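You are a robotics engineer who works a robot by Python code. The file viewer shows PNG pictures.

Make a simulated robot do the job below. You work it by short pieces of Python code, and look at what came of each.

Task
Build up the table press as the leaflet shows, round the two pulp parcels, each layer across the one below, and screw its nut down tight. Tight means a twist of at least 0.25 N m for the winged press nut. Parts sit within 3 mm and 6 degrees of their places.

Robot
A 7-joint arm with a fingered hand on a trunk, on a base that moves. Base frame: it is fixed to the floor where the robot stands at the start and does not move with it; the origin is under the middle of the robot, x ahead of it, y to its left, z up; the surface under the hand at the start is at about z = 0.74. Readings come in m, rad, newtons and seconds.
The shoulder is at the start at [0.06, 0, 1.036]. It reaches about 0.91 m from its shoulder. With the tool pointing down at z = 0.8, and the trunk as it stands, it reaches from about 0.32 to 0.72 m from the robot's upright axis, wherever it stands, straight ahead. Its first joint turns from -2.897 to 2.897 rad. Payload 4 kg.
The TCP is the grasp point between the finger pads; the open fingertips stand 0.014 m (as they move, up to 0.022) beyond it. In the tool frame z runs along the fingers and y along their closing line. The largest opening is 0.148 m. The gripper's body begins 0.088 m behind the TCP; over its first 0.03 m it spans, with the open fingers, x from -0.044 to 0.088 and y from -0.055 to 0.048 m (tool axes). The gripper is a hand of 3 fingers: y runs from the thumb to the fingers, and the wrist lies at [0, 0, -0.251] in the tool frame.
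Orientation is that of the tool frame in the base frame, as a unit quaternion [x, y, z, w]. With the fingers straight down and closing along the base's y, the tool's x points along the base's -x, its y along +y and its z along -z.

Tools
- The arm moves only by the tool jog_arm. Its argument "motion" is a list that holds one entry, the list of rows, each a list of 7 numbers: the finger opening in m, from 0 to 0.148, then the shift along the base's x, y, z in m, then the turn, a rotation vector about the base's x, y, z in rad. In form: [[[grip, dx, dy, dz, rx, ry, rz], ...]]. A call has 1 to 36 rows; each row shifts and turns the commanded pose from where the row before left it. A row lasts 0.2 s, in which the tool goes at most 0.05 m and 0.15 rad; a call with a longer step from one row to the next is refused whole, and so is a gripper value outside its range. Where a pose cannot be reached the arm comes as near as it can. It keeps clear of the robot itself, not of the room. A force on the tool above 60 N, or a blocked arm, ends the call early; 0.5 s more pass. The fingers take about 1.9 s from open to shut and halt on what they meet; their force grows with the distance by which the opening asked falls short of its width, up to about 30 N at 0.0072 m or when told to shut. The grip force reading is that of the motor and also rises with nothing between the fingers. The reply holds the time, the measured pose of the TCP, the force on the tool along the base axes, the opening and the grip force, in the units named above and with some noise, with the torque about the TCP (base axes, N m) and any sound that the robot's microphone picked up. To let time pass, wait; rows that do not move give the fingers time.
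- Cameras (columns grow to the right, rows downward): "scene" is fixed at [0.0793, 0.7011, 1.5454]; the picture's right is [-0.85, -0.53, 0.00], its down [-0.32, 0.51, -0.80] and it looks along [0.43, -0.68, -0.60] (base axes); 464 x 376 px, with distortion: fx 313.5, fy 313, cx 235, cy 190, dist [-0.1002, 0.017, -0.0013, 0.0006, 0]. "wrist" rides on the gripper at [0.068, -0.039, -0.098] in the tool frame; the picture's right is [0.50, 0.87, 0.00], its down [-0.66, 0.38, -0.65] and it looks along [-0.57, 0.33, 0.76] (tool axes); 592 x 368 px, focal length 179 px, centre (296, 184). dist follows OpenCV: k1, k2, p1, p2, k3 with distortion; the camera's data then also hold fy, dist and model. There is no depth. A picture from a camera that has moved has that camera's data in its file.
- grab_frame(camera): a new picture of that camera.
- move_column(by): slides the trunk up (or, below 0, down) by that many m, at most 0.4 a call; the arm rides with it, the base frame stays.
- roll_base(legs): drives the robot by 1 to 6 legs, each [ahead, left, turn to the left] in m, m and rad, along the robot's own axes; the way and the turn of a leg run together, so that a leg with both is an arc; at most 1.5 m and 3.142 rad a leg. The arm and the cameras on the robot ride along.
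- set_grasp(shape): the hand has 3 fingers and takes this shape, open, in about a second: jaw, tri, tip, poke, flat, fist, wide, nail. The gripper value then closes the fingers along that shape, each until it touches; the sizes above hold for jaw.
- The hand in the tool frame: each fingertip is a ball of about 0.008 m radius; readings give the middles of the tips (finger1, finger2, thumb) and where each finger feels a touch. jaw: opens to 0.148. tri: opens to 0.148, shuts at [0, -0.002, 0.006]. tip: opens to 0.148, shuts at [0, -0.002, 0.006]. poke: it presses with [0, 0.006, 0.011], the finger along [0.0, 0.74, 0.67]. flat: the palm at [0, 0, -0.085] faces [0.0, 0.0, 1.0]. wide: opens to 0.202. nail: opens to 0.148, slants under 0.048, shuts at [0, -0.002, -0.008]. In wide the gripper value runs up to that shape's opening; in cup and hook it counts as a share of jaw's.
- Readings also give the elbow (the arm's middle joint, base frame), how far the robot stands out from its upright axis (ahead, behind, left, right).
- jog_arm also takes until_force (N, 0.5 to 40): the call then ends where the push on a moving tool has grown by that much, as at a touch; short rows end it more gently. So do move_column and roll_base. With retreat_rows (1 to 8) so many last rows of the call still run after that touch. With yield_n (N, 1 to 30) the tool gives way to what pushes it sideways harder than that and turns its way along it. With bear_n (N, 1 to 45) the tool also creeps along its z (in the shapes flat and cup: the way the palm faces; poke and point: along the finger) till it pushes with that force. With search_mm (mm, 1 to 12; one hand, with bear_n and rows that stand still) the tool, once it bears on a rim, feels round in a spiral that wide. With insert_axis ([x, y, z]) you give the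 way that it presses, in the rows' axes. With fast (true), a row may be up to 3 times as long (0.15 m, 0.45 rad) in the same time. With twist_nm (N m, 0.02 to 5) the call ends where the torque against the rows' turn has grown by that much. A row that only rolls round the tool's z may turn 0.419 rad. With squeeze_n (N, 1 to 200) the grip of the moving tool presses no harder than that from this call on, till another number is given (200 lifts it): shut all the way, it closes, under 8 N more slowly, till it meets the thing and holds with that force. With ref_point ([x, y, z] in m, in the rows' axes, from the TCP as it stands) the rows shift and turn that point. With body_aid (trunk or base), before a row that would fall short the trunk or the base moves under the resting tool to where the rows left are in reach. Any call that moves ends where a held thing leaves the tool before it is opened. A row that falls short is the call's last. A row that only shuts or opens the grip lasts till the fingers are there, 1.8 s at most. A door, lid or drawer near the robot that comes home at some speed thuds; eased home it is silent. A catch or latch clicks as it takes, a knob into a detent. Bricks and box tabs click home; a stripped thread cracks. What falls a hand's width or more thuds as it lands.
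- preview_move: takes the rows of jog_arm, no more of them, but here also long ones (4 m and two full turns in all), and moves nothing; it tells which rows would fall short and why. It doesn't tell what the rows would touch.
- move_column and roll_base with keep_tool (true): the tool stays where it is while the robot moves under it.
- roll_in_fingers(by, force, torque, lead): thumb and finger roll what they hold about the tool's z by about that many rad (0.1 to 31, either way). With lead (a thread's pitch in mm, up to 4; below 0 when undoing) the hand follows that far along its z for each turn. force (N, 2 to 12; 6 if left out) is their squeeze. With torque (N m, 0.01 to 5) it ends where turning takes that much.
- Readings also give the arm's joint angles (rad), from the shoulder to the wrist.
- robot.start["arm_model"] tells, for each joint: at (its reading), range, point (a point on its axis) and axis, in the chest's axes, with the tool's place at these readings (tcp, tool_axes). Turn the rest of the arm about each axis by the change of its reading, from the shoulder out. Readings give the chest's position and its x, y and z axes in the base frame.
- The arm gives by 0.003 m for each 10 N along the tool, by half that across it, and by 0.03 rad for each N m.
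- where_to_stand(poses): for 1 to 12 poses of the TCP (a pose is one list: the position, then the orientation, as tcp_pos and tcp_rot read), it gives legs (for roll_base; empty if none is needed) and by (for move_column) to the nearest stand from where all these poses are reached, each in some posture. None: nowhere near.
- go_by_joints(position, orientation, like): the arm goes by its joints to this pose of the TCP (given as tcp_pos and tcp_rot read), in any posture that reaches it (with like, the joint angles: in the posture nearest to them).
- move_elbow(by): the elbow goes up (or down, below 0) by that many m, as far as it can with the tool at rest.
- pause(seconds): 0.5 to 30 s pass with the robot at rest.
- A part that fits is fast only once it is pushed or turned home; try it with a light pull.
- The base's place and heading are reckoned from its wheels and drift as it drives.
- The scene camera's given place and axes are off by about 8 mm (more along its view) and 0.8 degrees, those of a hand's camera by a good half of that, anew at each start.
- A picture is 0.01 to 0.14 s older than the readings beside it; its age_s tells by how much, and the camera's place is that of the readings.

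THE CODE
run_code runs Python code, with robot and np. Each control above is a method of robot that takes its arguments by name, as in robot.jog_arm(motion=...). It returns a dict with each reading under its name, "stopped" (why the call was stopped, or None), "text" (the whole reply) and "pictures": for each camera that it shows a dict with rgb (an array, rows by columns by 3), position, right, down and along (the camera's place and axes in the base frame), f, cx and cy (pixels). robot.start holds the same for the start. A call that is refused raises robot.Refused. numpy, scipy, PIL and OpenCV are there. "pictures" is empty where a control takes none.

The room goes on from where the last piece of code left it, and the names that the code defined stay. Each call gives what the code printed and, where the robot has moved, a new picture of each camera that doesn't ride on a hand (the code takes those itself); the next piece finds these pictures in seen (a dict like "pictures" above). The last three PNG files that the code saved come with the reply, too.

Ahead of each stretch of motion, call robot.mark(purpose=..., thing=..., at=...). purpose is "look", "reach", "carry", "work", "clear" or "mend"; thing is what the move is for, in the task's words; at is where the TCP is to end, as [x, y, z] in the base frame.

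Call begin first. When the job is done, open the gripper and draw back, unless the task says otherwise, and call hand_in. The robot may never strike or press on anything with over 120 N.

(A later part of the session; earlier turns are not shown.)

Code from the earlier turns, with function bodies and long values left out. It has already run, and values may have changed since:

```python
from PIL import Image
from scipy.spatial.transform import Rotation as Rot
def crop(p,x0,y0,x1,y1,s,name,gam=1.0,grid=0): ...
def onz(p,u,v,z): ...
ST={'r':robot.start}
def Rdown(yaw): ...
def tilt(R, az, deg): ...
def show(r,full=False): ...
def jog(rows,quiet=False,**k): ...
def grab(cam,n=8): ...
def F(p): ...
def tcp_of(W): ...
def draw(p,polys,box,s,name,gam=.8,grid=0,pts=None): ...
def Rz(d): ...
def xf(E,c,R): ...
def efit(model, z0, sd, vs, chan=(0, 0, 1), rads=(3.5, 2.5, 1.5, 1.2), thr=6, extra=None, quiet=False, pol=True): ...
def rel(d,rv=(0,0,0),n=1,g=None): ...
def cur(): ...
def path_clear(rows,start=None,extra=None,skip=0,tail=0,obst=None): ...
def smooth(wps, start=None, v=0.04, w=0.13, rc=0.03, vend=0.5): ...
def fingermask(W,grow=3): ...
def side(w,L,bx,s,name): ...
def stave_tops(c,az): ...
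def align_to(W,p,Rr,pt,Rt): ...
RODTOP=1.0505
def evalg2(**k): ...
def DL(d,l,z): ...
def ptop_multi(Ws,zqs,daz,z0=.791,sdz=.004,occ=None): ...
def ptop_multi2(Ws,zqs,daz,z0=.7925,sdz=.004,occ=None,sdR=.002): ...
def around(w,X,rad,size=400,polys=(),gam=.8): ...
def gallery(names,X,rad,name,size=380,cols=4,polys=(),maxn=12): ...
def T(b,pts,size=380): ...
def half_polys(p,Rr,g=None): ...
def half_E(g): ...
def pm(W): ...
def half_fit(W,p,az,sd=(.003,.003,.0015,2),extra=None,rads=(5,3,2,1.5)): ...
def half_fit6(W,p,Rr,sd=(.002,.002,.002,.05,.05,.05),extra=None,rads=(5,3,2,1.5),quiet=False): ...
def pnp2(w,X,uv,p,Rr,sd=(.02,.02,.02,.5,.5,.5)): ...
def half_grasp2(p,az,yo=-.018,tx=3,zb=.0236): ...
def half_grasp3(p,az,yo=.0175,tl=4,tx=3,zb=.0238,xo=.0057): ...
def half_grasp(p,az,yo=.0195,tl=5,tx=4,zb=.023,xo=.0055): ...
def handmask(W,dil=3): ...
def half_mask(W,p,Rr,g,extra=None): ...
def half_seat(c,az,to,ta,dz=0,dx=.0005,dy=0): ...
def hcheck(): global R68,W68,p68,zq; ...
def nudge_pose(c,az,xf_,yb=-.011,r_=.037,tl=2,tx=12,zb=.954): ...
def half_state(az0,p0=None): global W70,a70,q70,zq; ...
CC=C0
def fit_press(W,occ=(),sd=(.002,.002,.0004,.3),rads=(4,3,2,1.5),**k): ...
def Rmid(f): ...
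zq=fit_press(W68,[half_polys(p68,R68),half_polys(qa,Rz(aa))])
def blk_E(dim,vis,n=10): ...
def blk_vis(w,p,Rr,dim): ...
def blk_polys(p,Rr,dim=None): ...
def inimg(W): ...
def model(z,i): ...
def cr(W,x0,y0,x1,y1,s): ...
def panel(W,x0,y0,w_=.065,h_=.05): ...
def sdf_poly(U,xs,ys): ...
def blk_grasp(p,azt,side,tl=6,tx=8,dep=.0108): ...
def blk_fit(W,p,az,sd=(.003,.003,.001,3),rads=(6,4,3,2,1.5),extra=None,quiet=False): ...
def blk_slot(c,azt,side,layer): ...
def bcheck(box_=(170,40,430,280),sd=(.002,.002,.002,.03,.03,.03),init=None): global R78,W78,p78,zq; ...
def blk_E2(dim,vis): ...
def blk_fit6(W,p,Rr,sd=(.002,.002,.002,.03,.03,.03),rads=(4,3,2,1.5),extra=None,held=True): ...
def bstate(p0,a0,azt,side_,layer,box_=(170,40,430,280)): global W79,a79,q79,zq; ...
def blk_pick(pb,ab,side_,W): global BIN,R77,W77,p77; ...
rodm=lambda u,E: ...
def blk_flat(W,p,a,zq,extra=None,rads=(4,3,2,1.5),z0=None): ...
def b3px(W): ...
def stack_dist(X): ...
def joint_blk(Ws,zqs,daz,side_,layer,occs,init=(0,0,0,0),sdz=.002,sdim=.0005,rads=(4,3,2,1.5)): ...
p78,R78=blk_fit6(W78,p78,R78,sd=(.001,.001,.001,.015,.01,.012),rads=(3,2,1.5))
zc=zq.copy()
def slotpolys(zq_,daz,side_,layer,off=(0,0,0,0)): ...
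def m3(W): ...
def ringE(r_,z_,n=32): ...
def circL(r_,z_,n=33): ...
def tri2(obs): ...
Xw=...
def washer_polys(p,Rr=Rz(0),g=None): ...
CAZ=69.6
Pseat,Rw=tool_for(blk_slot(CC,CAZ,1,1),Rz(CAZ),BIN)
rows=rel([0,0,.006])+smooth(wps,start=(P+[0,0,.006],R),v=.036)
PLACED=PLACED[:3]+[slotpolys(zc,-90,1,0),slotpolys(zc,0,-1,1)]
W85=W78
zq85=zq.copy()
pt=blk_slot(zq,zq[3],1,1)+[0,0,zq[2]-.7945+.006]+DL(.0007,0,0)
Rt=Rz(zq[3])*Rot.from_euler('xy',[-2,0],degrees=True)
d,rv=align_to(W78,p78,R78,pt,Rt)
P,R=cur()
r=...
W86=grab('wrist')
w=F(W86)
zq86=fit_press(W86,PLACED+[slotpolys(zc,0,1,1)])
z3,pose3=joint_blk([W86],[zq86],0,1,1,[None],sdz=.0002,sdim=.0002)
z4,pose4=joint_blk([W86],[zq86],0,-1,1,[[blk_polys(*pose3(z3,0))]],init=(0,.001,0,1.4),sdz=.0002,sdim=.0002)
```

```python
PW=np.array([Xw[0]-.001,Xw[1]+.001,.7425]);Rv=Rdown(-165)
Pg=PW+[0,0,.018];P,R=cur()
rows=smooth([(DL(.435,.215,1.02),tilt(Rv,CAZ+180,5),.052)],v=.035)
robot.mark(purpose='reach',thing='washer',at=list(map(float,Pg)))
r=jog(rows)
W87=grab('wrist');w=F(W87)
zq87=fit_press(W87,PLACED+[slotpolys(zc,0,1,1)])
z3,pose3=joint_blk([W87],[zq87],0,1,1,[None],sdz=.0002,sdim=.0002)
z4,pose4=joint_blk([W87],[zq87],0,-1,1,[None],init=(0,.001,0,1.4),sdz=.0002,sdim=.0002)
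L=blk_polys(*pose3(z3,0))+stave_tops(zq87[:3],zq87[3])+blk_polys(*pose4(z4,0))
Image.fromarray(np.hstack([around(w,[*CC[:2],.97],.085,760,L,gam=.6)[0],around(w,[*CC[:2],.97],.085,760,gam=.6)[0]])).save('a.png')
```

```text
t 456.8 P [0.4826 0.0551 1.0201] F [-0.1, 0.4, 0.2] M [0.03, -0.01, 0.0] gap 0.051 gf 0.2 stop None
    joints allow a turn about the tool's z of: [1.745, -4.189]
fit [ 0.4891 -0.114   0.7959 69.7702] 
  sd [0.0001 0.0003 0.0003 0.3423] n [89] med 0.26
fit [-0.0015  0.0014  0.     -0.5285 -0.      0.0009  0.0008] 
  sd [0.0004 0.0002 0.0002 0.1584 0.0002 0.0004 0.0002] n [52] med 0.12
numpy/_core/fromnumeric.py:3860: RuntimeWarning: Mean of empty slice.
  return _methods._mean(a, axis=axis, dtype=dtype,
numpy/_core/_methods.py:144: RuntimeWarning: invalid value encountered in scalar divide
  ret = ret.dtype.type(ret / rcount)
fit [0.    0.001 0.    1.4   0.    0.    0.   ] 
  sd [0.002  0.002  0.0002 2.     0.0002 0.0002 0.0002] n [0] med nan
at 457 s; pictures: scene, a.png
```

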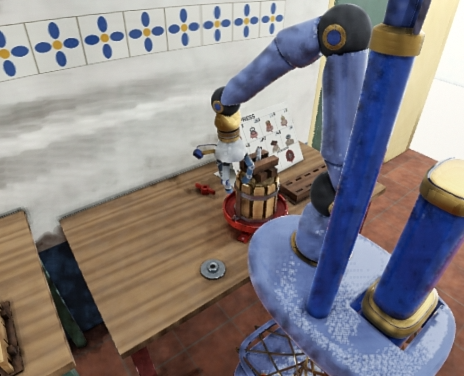

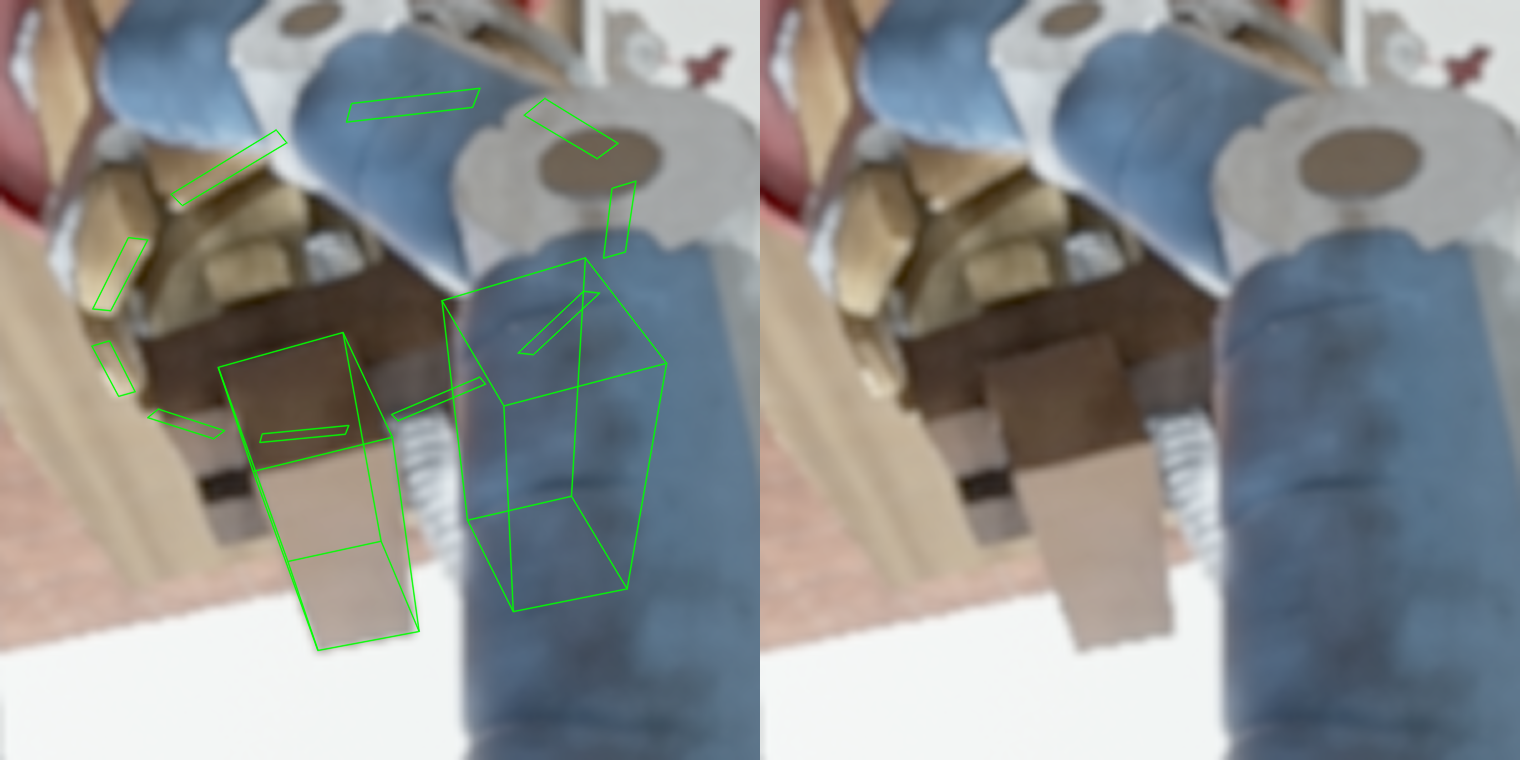

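```python
rows=smooth([(Pg+DL(.005,-.015,.09),Rv,.052),(Pg+[0,0,.028],Rv,.052)],v=.04)
print(robot.preview_move(motion=[rows])['text'])
r=jog(rows)
W88=grab('wrist');w=F(W88)
def greymask(W):
    m0=fingermask(W,1);return lambda u,E:m0(u,E)
WG=np.array([.0405,.0045,.017,.0156,.008])
def washer_E(g): R,t,rh,h,ri=g;return np.vstack([ringE(R,t,48),ringE(rh,h,28),ringE(ri,h,20)])
z=efit(lambda z,i:xf(washer_E(z[3:]),z[:3],Rz(0)),[*PW,*WG],[.003,.003,.0003,.001,.001,.001,.001,.001],[(w,greymask(W88))],chan=None,rads=(6,4,3,2,1.5),thr=4)
side(w,washer_polys(z[:3],g=z[3:]),(210,70,400,250),4,'a.png')
```

```text
every row is in reach
fingertips at the last pose, as now bent (base frame): [[0.51, 0.167, 0.782], [0.454, 0.152, 0.782], [0.469, 0.209, 0.782]]
t 459.1 P [0.4789 0.177  0.7884] F [-0.2, -0.1, 0.2] M [0.03, 0.0, 0.01] gap 0.0509 gf 0.1 stop None
    joints allow a turn about the tool's z of: [2.618, -5.934]
fit [0.4774 0.1754 0.7425 0.0397 0.0047 0.0164 0.0152 0.0084] 
  sd [0.0003 0.0003 0.0003 0.0003 0.0008 0.0001 0.0008 0.0001] n [80] med 0.15
at 459 s; pictures: scene, a.png
```

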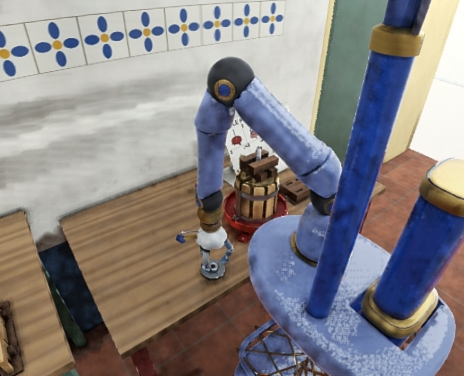

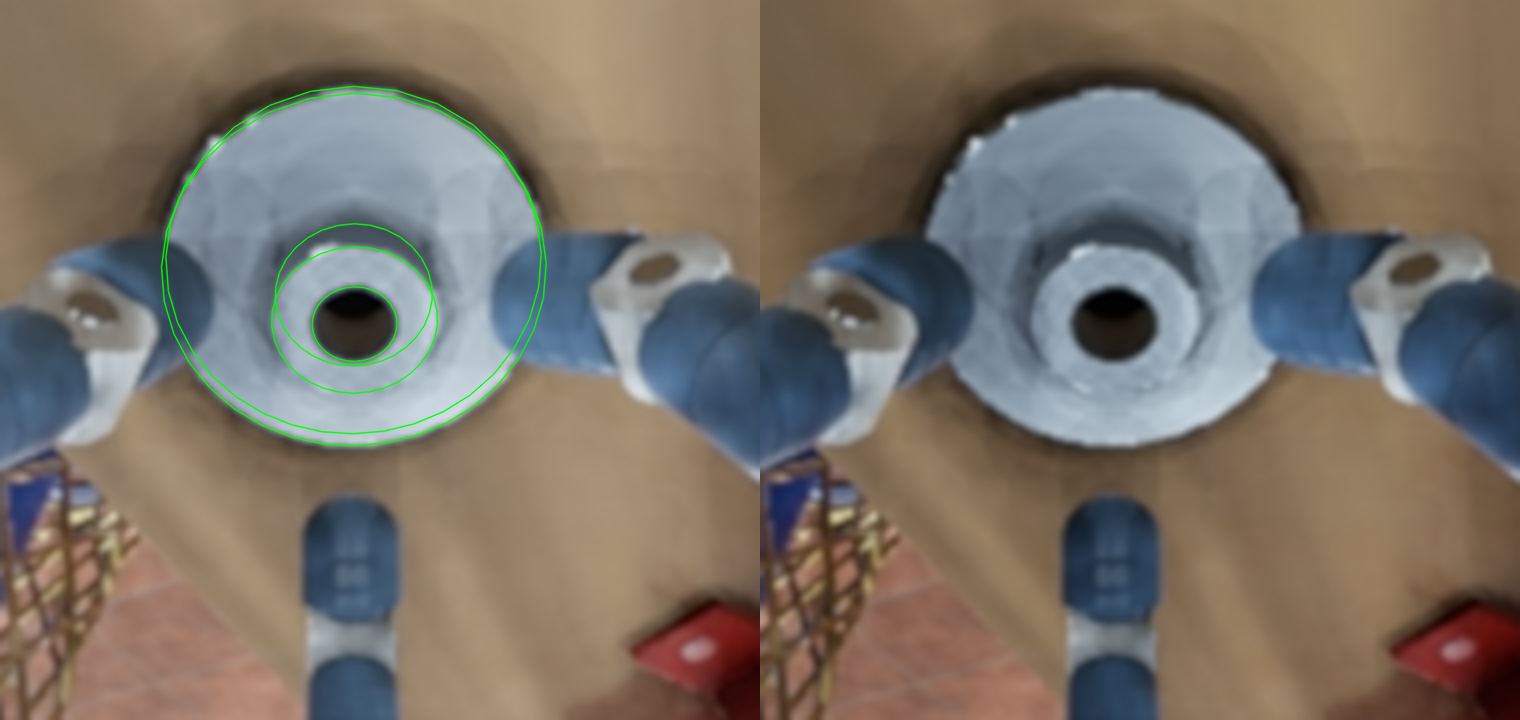

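```python
WG=z[3:].copy();PW=z[:3].copy();P,R=tcp_of(W88)
d=PW+[0,0,.0215]-P;rv=(Rv*R.inv()).as_rotvec();print(d,rv)
r=jog(rel(d*[1,1,.6],rv,1,g=.046)+rel(d*[0,0,.4],g=.042))
r=jog(rel([0,0,-.007],n=4,g=.042),until_force=2.5);print(r['fingertips'])
```

```text
[-0.0005 -0.0012 -0.024 ] [-0.0001  0.0031  0.0033]
t 460.0 P [0.4766 0.1756 0.763 ] F [-0.3, 0.1, 0.7] M [0.0, -0.01, -0.02] gap 0.0422 gf 0.0 stop None
    joints allow a turn about the tool's z of: [2.793, -5.934]
t 461.0 P [0.4771 0.1754 0.7621] F [0.9, -0.2, 1.7] M [-0.02, 0.05, 0.0] gap 0.0414 gf 0.1 stop stopped in row 3: the force on the tool changed by as much as was asked; the commanded pose now lies on the row's line, as far along as the tool got
    touch: [-, [-0.0242, 0.0133, 0.0154], [-0.0011, -0.0312, 0.0146]]
    joints allow a turn about the tool's z of: [2.793, -5.934]
    stopped in row 3: the force on the tool changed by as much as was asked; the commanded pose now lies on the row's line, as far along as the tool got
[[0.0242, 0.0141, 0.0058], [-0.0249, 0.014, 0.0064], [-0.0005, -0.0289, 0.0061]]
at 461 s; pictures: scene
```

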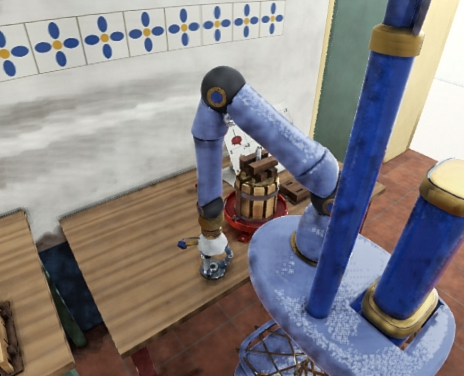

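```python
import inspect
W=grab('wrist'); S=grab('scene')
print(cur())
from PIL import Image
Image.fromarray(np.clip(W['rgb'],0,255).astype(np.uint8)).resize((1184,736)).save('w.png')
Image.fromarray(np.clip(S['rgb'],0,255).astype(np.uint8)).resize((928,752)).save('s.png')
```

```text
(array([0.4772, 0.176 , 0.7623]), Rotation.from_matrix(array([[ 0.9646,  0.2638,  0.0027],
                            [ 0.2638, -0.9646,  0.    ],
                            [ 0.0026,  0.0007, -1.    ]])))
at 461 s; pictures: w.png, s.png
```

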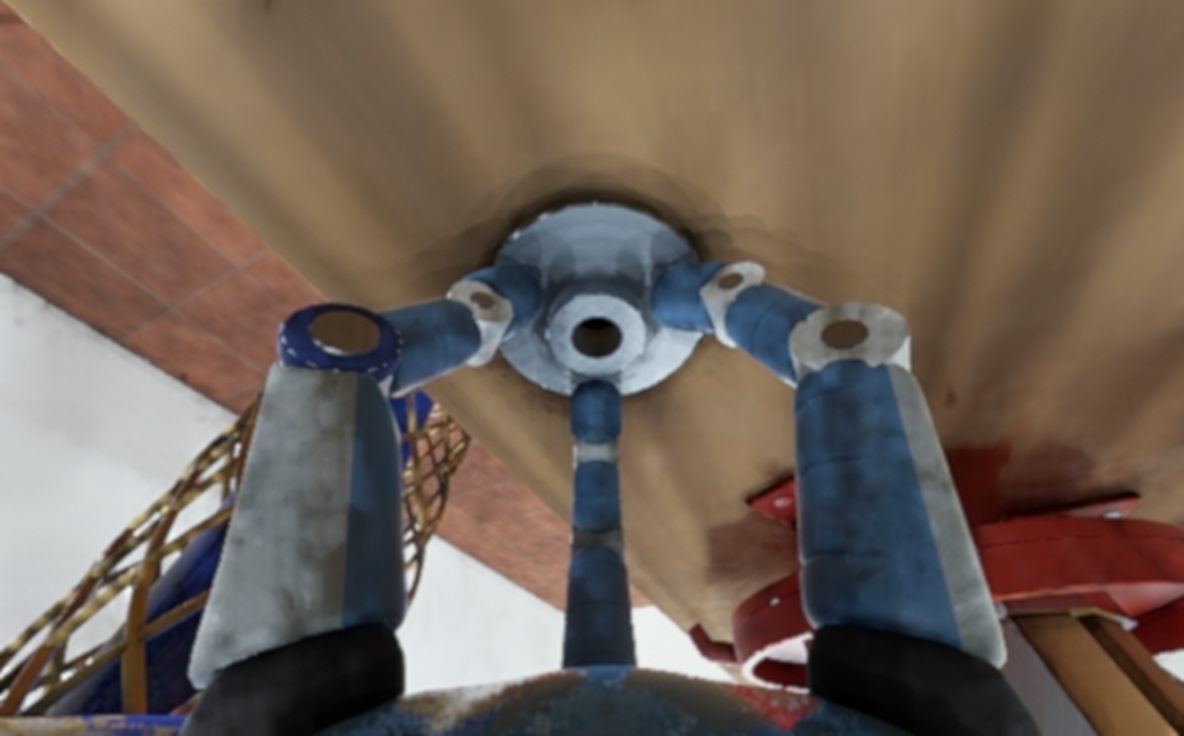

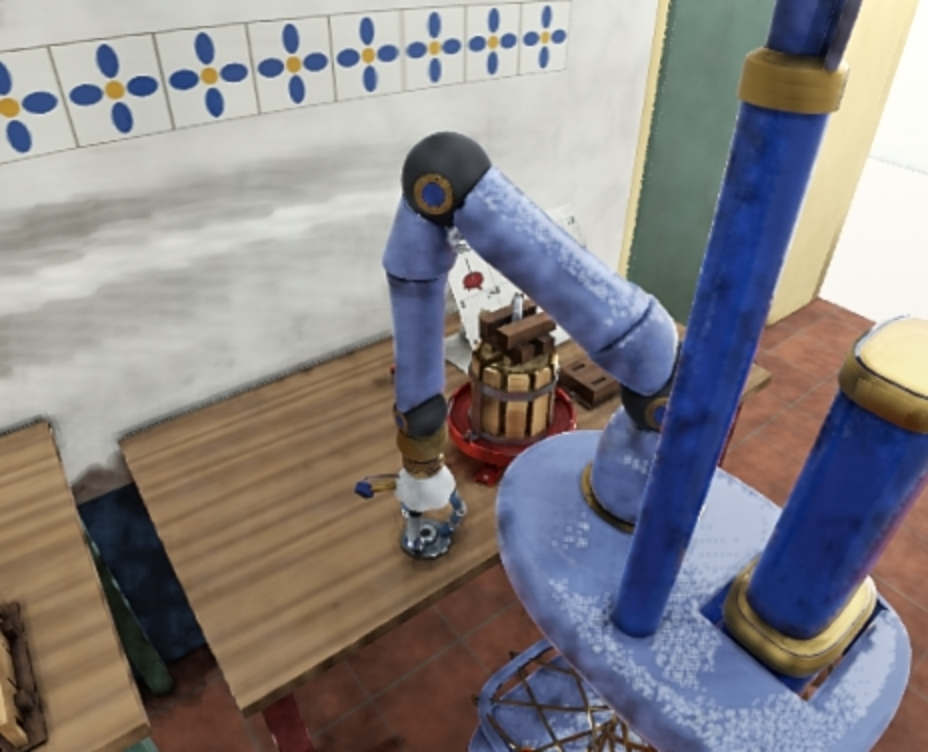

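```python
print(ST['r']['text'])
r=jog(rel([0,0,0],n=3,g=0),squeeze_n=12); show(r,True)
W=grab('wrist'); crop(W,220,80,380,220,6,'w.png')
```

```text
clock: 461.0
tcp_pos: [0.4771, 0.1754, 0.7621]
tcp_rot: [0.991, 0.133, 0.001, 0.001]
force: [0.9, -0.2, 1.7]
moment: [-0.02, 0.05, 0.0]
finger_gap: 0.0414
grasp_force: 0.1
shape: jaw
fingertips: [[0.0242, 0.0141, 0.0058], [-0.0249, 0.014, 0.0064], [-0.0005, -0.0289, 0.0061]]
touch: [-, [-0.0242, 0.0133, 0.0154], [-0.0011, -0.0312, 0.0146]]
joint angles: [-0.634, 0.787, -0.016, 2.335, 0.543, 0.021, 1.035]
elbow: [0.4349, 0.1662, 1.3368]
joints allow a turn about the tool's z of: [2.793, -5.934]
trunk travel left (down, up): [-0.559, 0.031]
robot x, y, heading: [0.1252, 0.1141, -0.344]
stands out: [0.379, 0.316, 0.316, 0.31]
chest position: [0.1244, 0.1146, 1.1245]
chest axes: [[0.9398, -0.3416, 0.0], [0.3416, 0.9398, -0.0001], [0.0001, 0.0001, 1.0]]
stopped in row 3: the force on the tool changed by as much as was asked; the commanded pose now lies on the row's line, as far along as the tool got
t 462.1 P [0.4773 0.1753 0.7622] F [-0.4, 1.2, 0.0] M [0.01, 0.07, 0.0] gap 0.0276 gf 12.2 stop None
    mean force: [-0.33, 0.54, 1.39]
    touch: [[0.0143, 0.007, 0.0057], [-0.0126, 0.0079, 0.0054], [0.0009, -0.0173, 0.0068]]
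    joints allow a turn about the tool's z of: [2.793, -5.934]
t 462.1 P [0.4773 0.1753 0.7622] F [-0.4, 1.2, 0.0] M [0.01, 0.07, 0.0] gap 0.0276 gf 12.2 stop None
    clock: 462.1
    tcp_pos: [0.4773, 0.1753, 0.7622]
    tcp_rot: [0.991, 0.133, 0.001, 0.001]
    force: [-0.4, 1.2, 0.0]
    mean force: [-0.33, 0.54, 1.39]
    moment: [0.01, 0.07, 0.0]
    finger_gap: 0.0276
    grasp_force: 12.2
    shape: jaw
    fingertips: [[0.019, 0.0108, 0.0055], [-0.0182, 0.0112, 0.0054], [-0.0001, -0.022, 0.0061]]
    touch: [[0.0143, 0.007, 0.0057], [-0.0126, 0.0079, 0.0054], [0.0009, -0.0173, 0.0068]]
    joint angles: [-0.632, 0.787, -0.016, 2.335, 0.543, 0.021, 1.033]
    elbow: [0.4349, 0.1662, 1.3368]
    joints allow a turn about the tool's z of: [2.793, -5.934]
    trunk travel left (down, up): [-0.559, 0.031]
    robot x, y, heading: [0.1252, 0.1141, -0.344]
    stands out: [0.374, 0.316, 0.316, 0.31]
    chest position: [0.1244, 0.1148, 1.1245]
    chest axes: [[0.9398, -0.3416, 0.0], [0.3416, 0.9398, -0.0003], [0.0001, 0.0002, 1.0]]
at 462 s; pictures: scene, w.png
```

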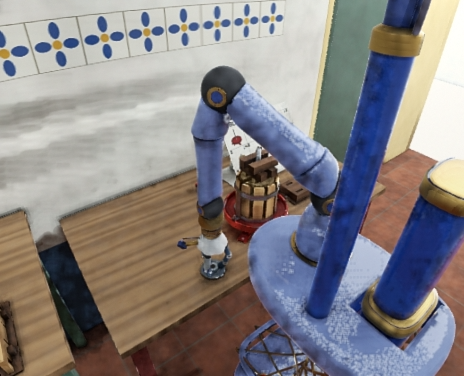

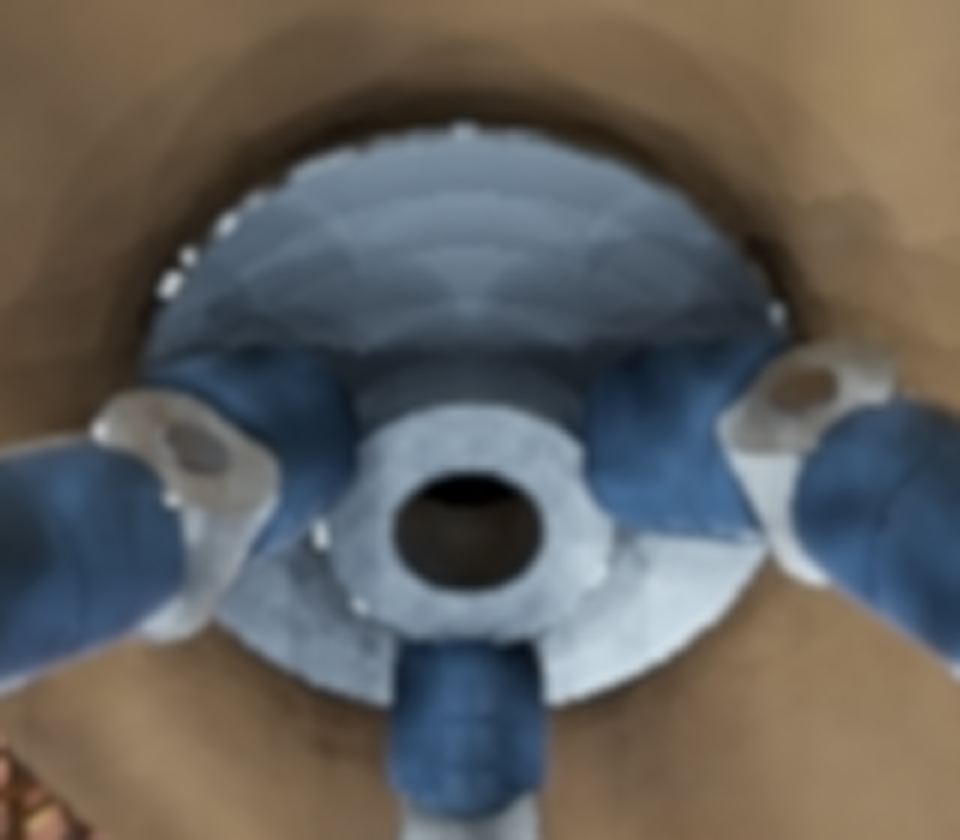

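```python
robot.mark(purpose="carry",thing="washer",at=[0.488,-0.115,1.031])
r=jog(rel([0,0,.006],g=0)+rel([0,0,.010],g=0)+rel([0,0,.008],g=0)); 
W=grab('wrist'); crop(W,220,80,380,220,6,'w.png')
```

```text
t 463.2 P [0.4775 0.175  0.7866] F [-0.1, 0.6, -2.7] M [0.04, 0.03, 0.02] gap 0.0273 gf 11.7 stop None
    touch: [[0.014, 0.0093, 0.0055], [-0.0126, 0.008, 0.0052], [0.0005, -0.0156, 0.0058]]
    joints allow a turn about the tool's z of: [2.793, -5.934]
at 463 s; pictures: scene, w.png
```

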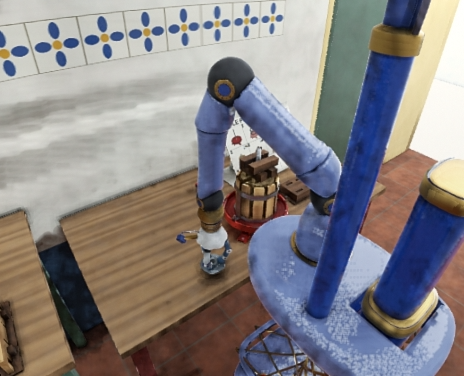

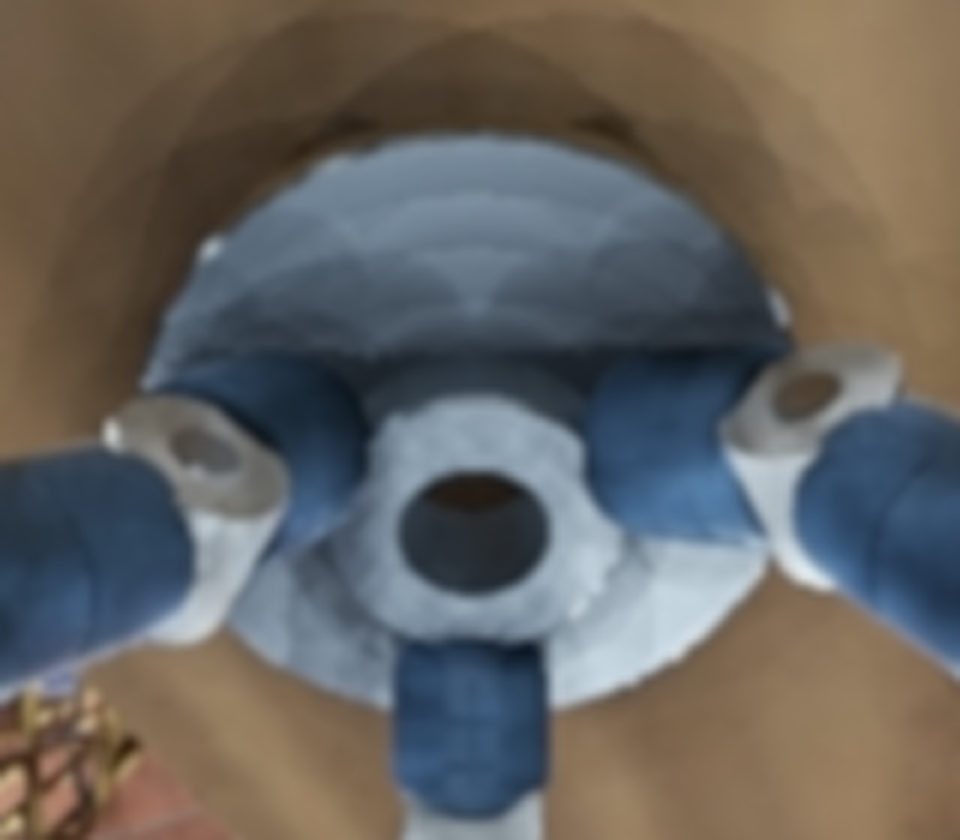

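```python
def fit_washer_in(W,z0=(0,0,0,0,0),name='w.png',rads=(3.5,2.5,1.5,1.2)):
    P,R=tcp_of(W);w=F(W);fm=fingermask(W,0)
    def pose(z):
        Rw=Rot.from_rotvec([z[3],z[4],0]);top=P+R.apply([0,0,.0045])+np.array(z[:3])
        return top-Rw.apply([0,0,WG[3]]),Rw
    def m(u,E): return fm(u,E)
    z=efit(lambda z,i:xf(washer_E(np.array(WG)+z[5:10]),*pose(z)),[*z0,0,0,0,0,0],[.002,.002,.002,.03,.03,.0003,.0003,.0004,.0004,.0004],[(w,m)],chan=None,rads=rads,thr=4)
    p,Rw=pose(z);draw(w,washer_polys(p,Rw,np.array(WG)+z[5:10]),(220,80,380,220),6,name)
    print('bottom centre in tool',R.inv().apply(p-P),'top',R.inv().apply(p+Rw.apply([0,0,WG[3]])-P),'tilt deg',np.degrees(z[3:5]))
    return p,Rw,z
p,Rw,z=fit_washer_in(W)
P,R=tcp_of(W);print(P,cur()[0],np.degrees((R*Rdown(-165).inv()).as_rotvec()))
```

```text
fit [ 0.0001 -0.0004 -0.0003 -0.0158  0.0029 -0.0001 -0.0001  0.0001  0.0001  0.0002] 
  sd [0.0004 0.0004 0.0008 0.0071 0.0074 0.0003 0.0003 0.0002 0.0003 0.0001] n [50] med 0.09
bottom centre in tool [-0.0001  0.0006  0.02  ] top [0.     0.0004 0.0048] tilt deg [-0.9061  0.1649]
[0.4784 0.1753 0.7881] [0.478  0.1751 0.7873] [ 0.0954 -0.1352  0.2683]
at 463 s; pictures: w.png
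```

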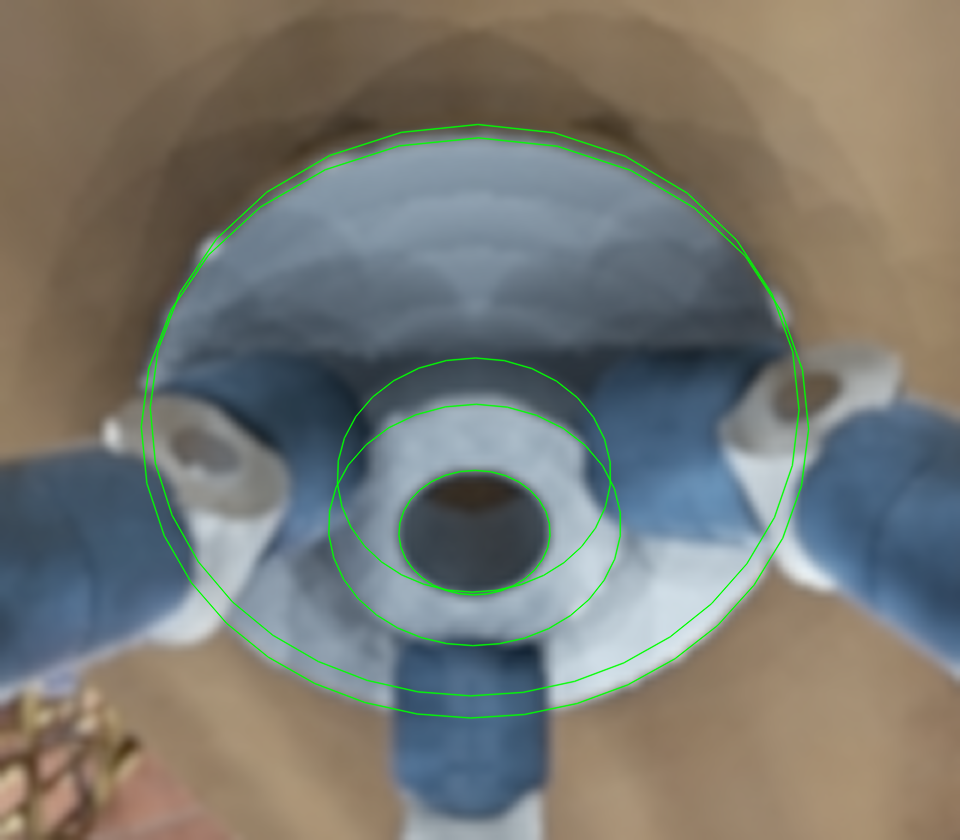

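```python
INW=(R.inv().apply(p-P),R.inv()*Rw)
Rv=Rdown(-20)
via=np.array([CC[0]+.030,CC[1]+.050,1.125])
P0,R0=cur()
rows=smooth([([.482,.135,.95],Rdown(-110),0),([.500,.03,1.10],Rdown(-50),0),(via,Rv,0)],v=.03,w=.13)
ex=np.array([[.032*np.cos(a),.032*np.sin(a),.018,.009] for a in np.linspace(0,2*np.pi,12,endpoint=False)])
print(len(rows),path_clear(rows,extra=ex).round(3),path_clear(rows,extra=ex,obst=stack_dist).round(3))
print(robot.preview_move(motion=[rows])['text'])
```

```text
22 [0.235 0.233 0.23  0.227 0.224 0.22  0.216 0.212 0.209 0.205 0.202 0.199 0.196 0.193 0.191 0.189 0.184 0.181 0.175 0.17  0.166 0.161 0.157 0.153
 0.15  0.147 0.142 0.136 0.129 0.123 0.117 0.112 0.108 0.104 0.095 0.087 0.078 0.071 0.064 0.059 0.054 0.052 0.051 0.051] [0.157 0.155 0.152 0.149 0.146 0.142 0.138 0.134 0.131 0.127 0.124 0.121 0.118 0.115 0.113 0.111 0.107 0.105 0.102 0.099 0.098 0.093 0.087 0.082
 0.077 0.074 0.071 0.07  0.07  0.071 0.074 0.078 0.083 0.09  0.09  0.092 0.095 0.098 0.101 0.103 0.106 0.109 0.111 0.112]
every row is in reach
fingertips at the last pose, as now bent (base frame): [[0.504, -0.048, 1.118], [0.538, -0.061, 1.119], [0.51, -0.085, 1.118]]
at 463 s; pictures: scene
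```

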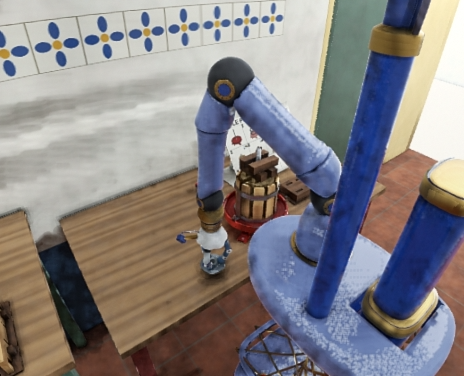

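```python
r=jog(rows)
W=grab('wrist');Wv=W;w=F(W)
crop(W,0,0,592,368,2,'w.png')
draw(w,[CC*[1,1,0]+circL(.0073,RODTOP),CC*[1,1,0]+circL(.0073,1.0125)],(280,20,460,170),6,'w2.png',grid=10)
```

```text
t 468.1 P [ 0.5163 -0.0658  1.1235] F [-0.9, 0.1, -3.7] M [-0.01, 0.02, 0.02] gap 0.0274 gf 12.1 stop None
    touch: [[0.0151, 0.0076, 0.0062], [-0.0133, 0.0083, 0.005], [0.0016, -0.016, 0.0057]]
    joints allow a turn about the tool's z of: [4.712, -1.222]
at 468 s; pictures: scene, w.png, w2.png
```

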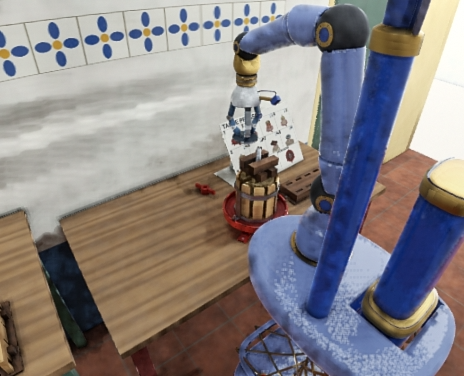

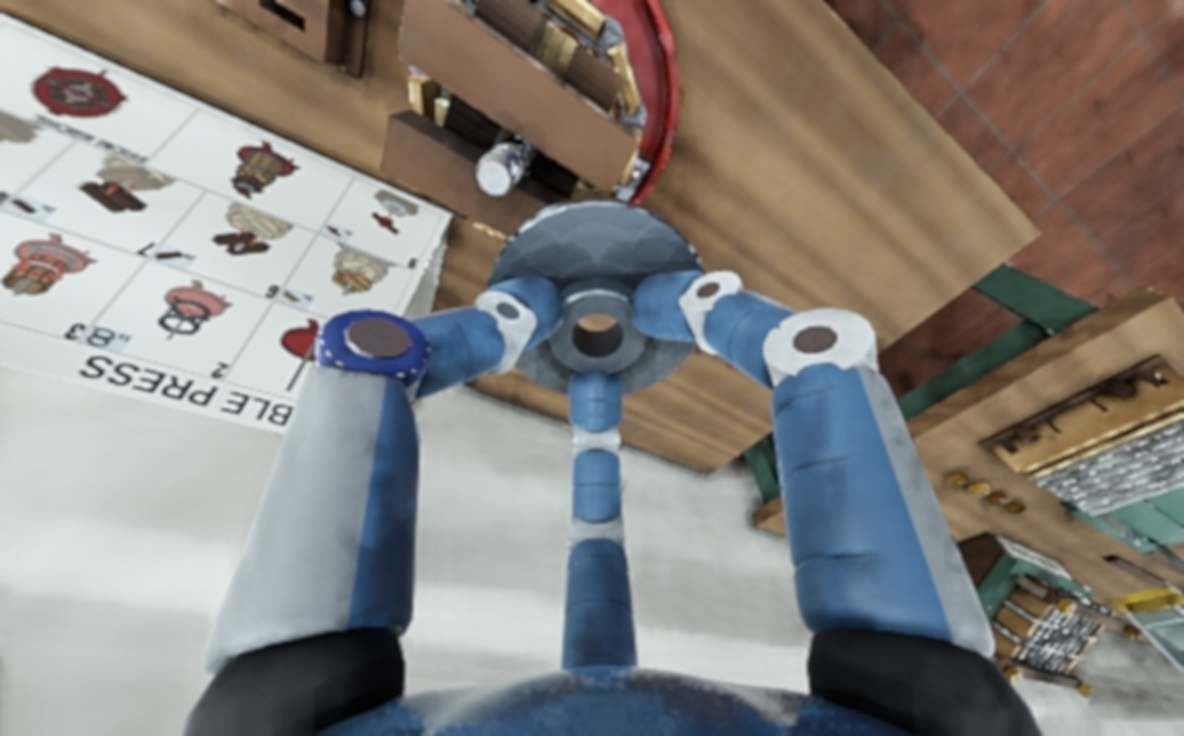

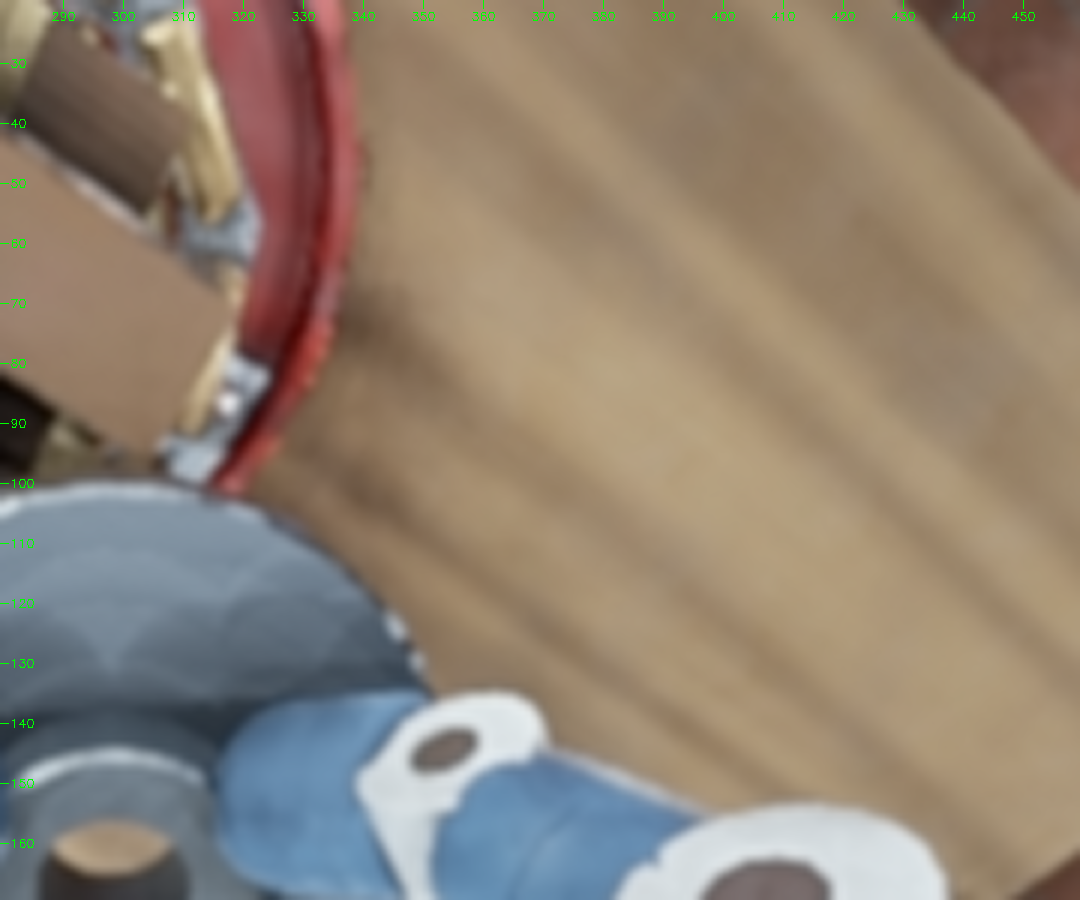

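```python
def fit_rodtop(W,z=RODTOP,sdz=1e-5,xy=None):
    w=F(W);xy=CC[:2] if xy is None else xy
    def model(q,i):
        E=xf(ringE(q[3],0,40),[q[0],q[1],q[2]],Rz(0));return E
    q=efit(model,[*xy,z,.0073],[.003,.003,sdz,.0005],[(w,None)],chan=None,rads=(4,3,2,1.5),thr=5)
    return q
q=fit_rodtop(W)
draw(w,[np.array([q[0],q[1],0])+circL(q[3],q[2]),np.array([q[0],q[1],0])+circL(q[3],1.0125)],(220,55,290,115),12,'w2.png',grid=10)
zc=np.array([*CC,CAZ])
draw(w,slotpolys(zc,0,1,1)[:1]+slotpolys(zc,0,-1,1)[:1],(170,0,350,130),6,'w3.png',grid=10)
p,Rw,z=fit_washer_in(W)
print(tcp_of(W)[0],cur()[0])
```

```text
fit [ 0.4892 -0.1131  1.0505  0.0079] 
  sd [0.0001 0.0001 0.     0.0001] n [38] med 0.34
fit [-0.0013 -0.0001  0.0002 -0.0029 -0.0162 -0.     -0.0001  0.0006  0.0002  0.0003] 
  sd [0.0005 0.0001 0.0009 0.006  0.0123 0.0003 0.0003 0.0002 0.0005 0.0001] n [50] med 0.14
bottom centre in tool [ 0.0009 -0.0004  0.0195] top [ 0.0012 -0.0005  0.0043] tilt deg [-0.1657 -0.9262]
[ 0.5171 -0.0652  1.1237] [ 0.5167 -0.0655  1.1236]
at 468 s; pictures: w2.png, w3.png, w.png
```

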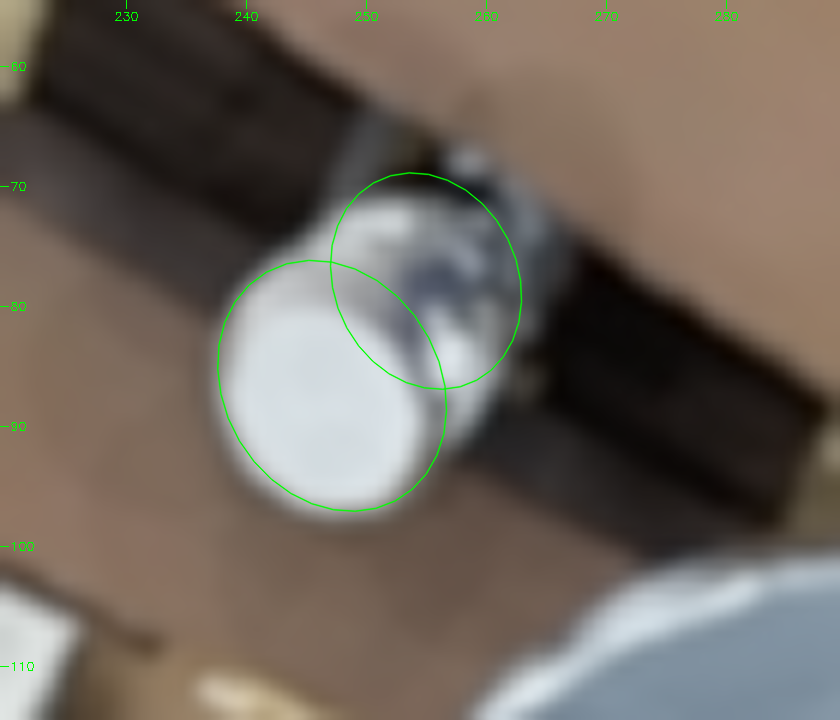

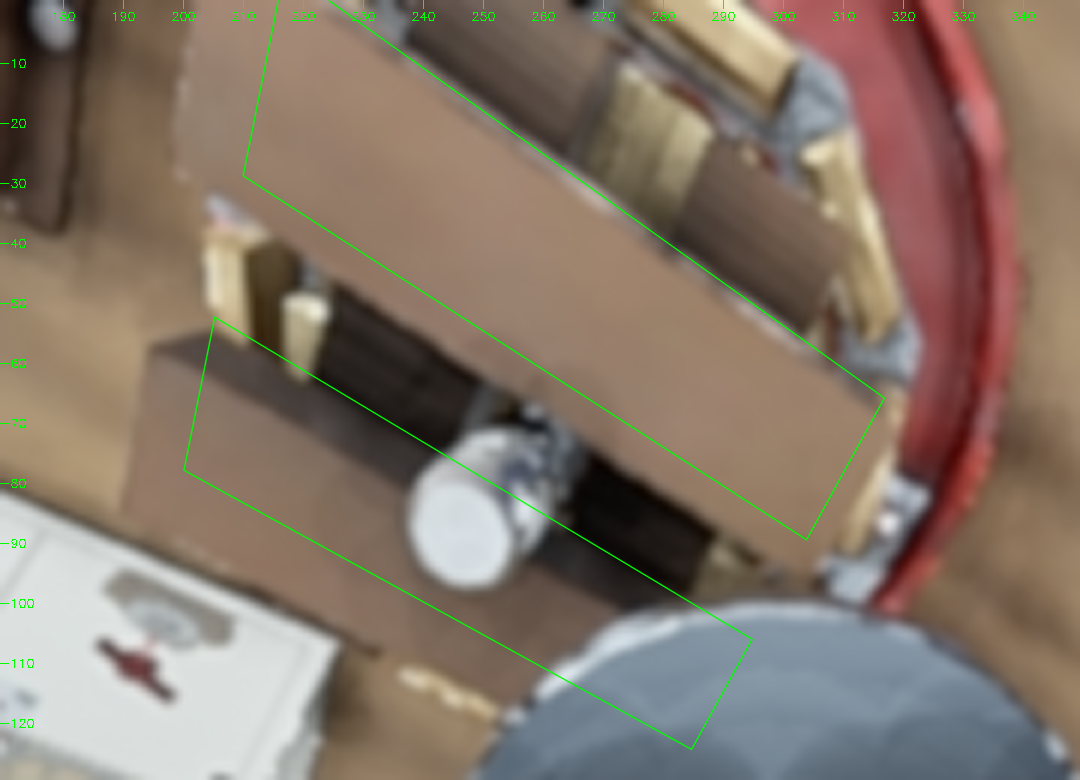

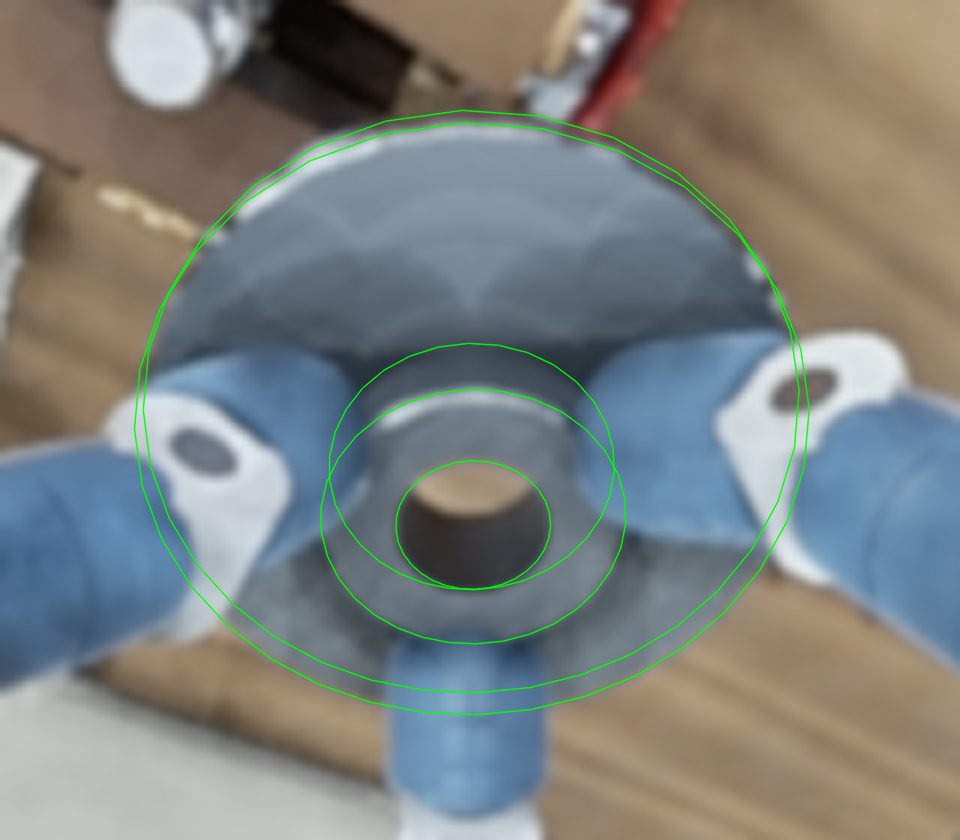

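```python
def fit_rodtop(W,xy,z=RODTOP,r0=.0063):
    w=F(W)
    return efit(lambda q,i:xf(ringE(q[2],0,40),[q[0],q[1],z],Rz(0)),[*xy,r0],[.002,.002,.0005],[(w,None)],chan=None,rads=(2,1.5,1.2),thr=5)
x=onz(w,245.7,88.3,RODTOP);print(x)
q=fit_rodtop(W,x[:2])
zq=fit_press(W,occ=PLACED+[slotpolys(zc,0,1,1)]+[washer_polys(p,Rw)]);print(zq)
c=np.array([q[0],q[1],0])
a=draw(w,[c+circL(q[2],RODTOP),c+circL(.0075,RODTOP-.002),c+circL(.0075,1.03),c+circL(.0075,1.0)],(220,55,290,115),12,'w2.png',grid=10)
zr=np.array([q[0],q[1],.7945,CAZ])
draw(w,slotpolys(zr,0,1,1)[1:2]+slotpolys(zr,0,-1,1)[1:2],(170,0,350,130),6,'w3.png',grid=10)
for sd_ in (1,-1):
    z_,pose=joint_blk([W],[zr],0,sd_,1,[[washer_polys(p,Rw)]+([slotpolys(zr,0,1,1)] if sd_<0 else [])],sdz=.0005,sdim=.0003)
```

```text
[ 0.4904 -0.1144  1.0505]
fit [ 0.4908 -0.1138  0.0067] 
  sd [0.0001 0.0001 0.0001] n [37] med 0.15
fit [ 0.4885 -0.1136  0.7946 69.5232] 
  sd [0.0002 0.0002 0.0003 0.1216] n [52] med 0.27
[ 0.4885 -0.1136  0.7946 69.5232]
fit [-0.0009  0.0018  0.0001 -0.6985  0.0051  0.0013  0.0001] 
  sd [0.0003 0.0001 0.0005 0.1445 0.0006 0.0002 0.0004] n [71] med 0.25
fit [-0.0015  0.0011  0.0001  0.6568  0.      0.0003  0.0008] 
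  sd [0.0004 0.0003 0.0005 0.1978 0.0003 0.0003 0.0007] n [49] med 0.17
at 468 s; pictures: w2.png, w3.png
```

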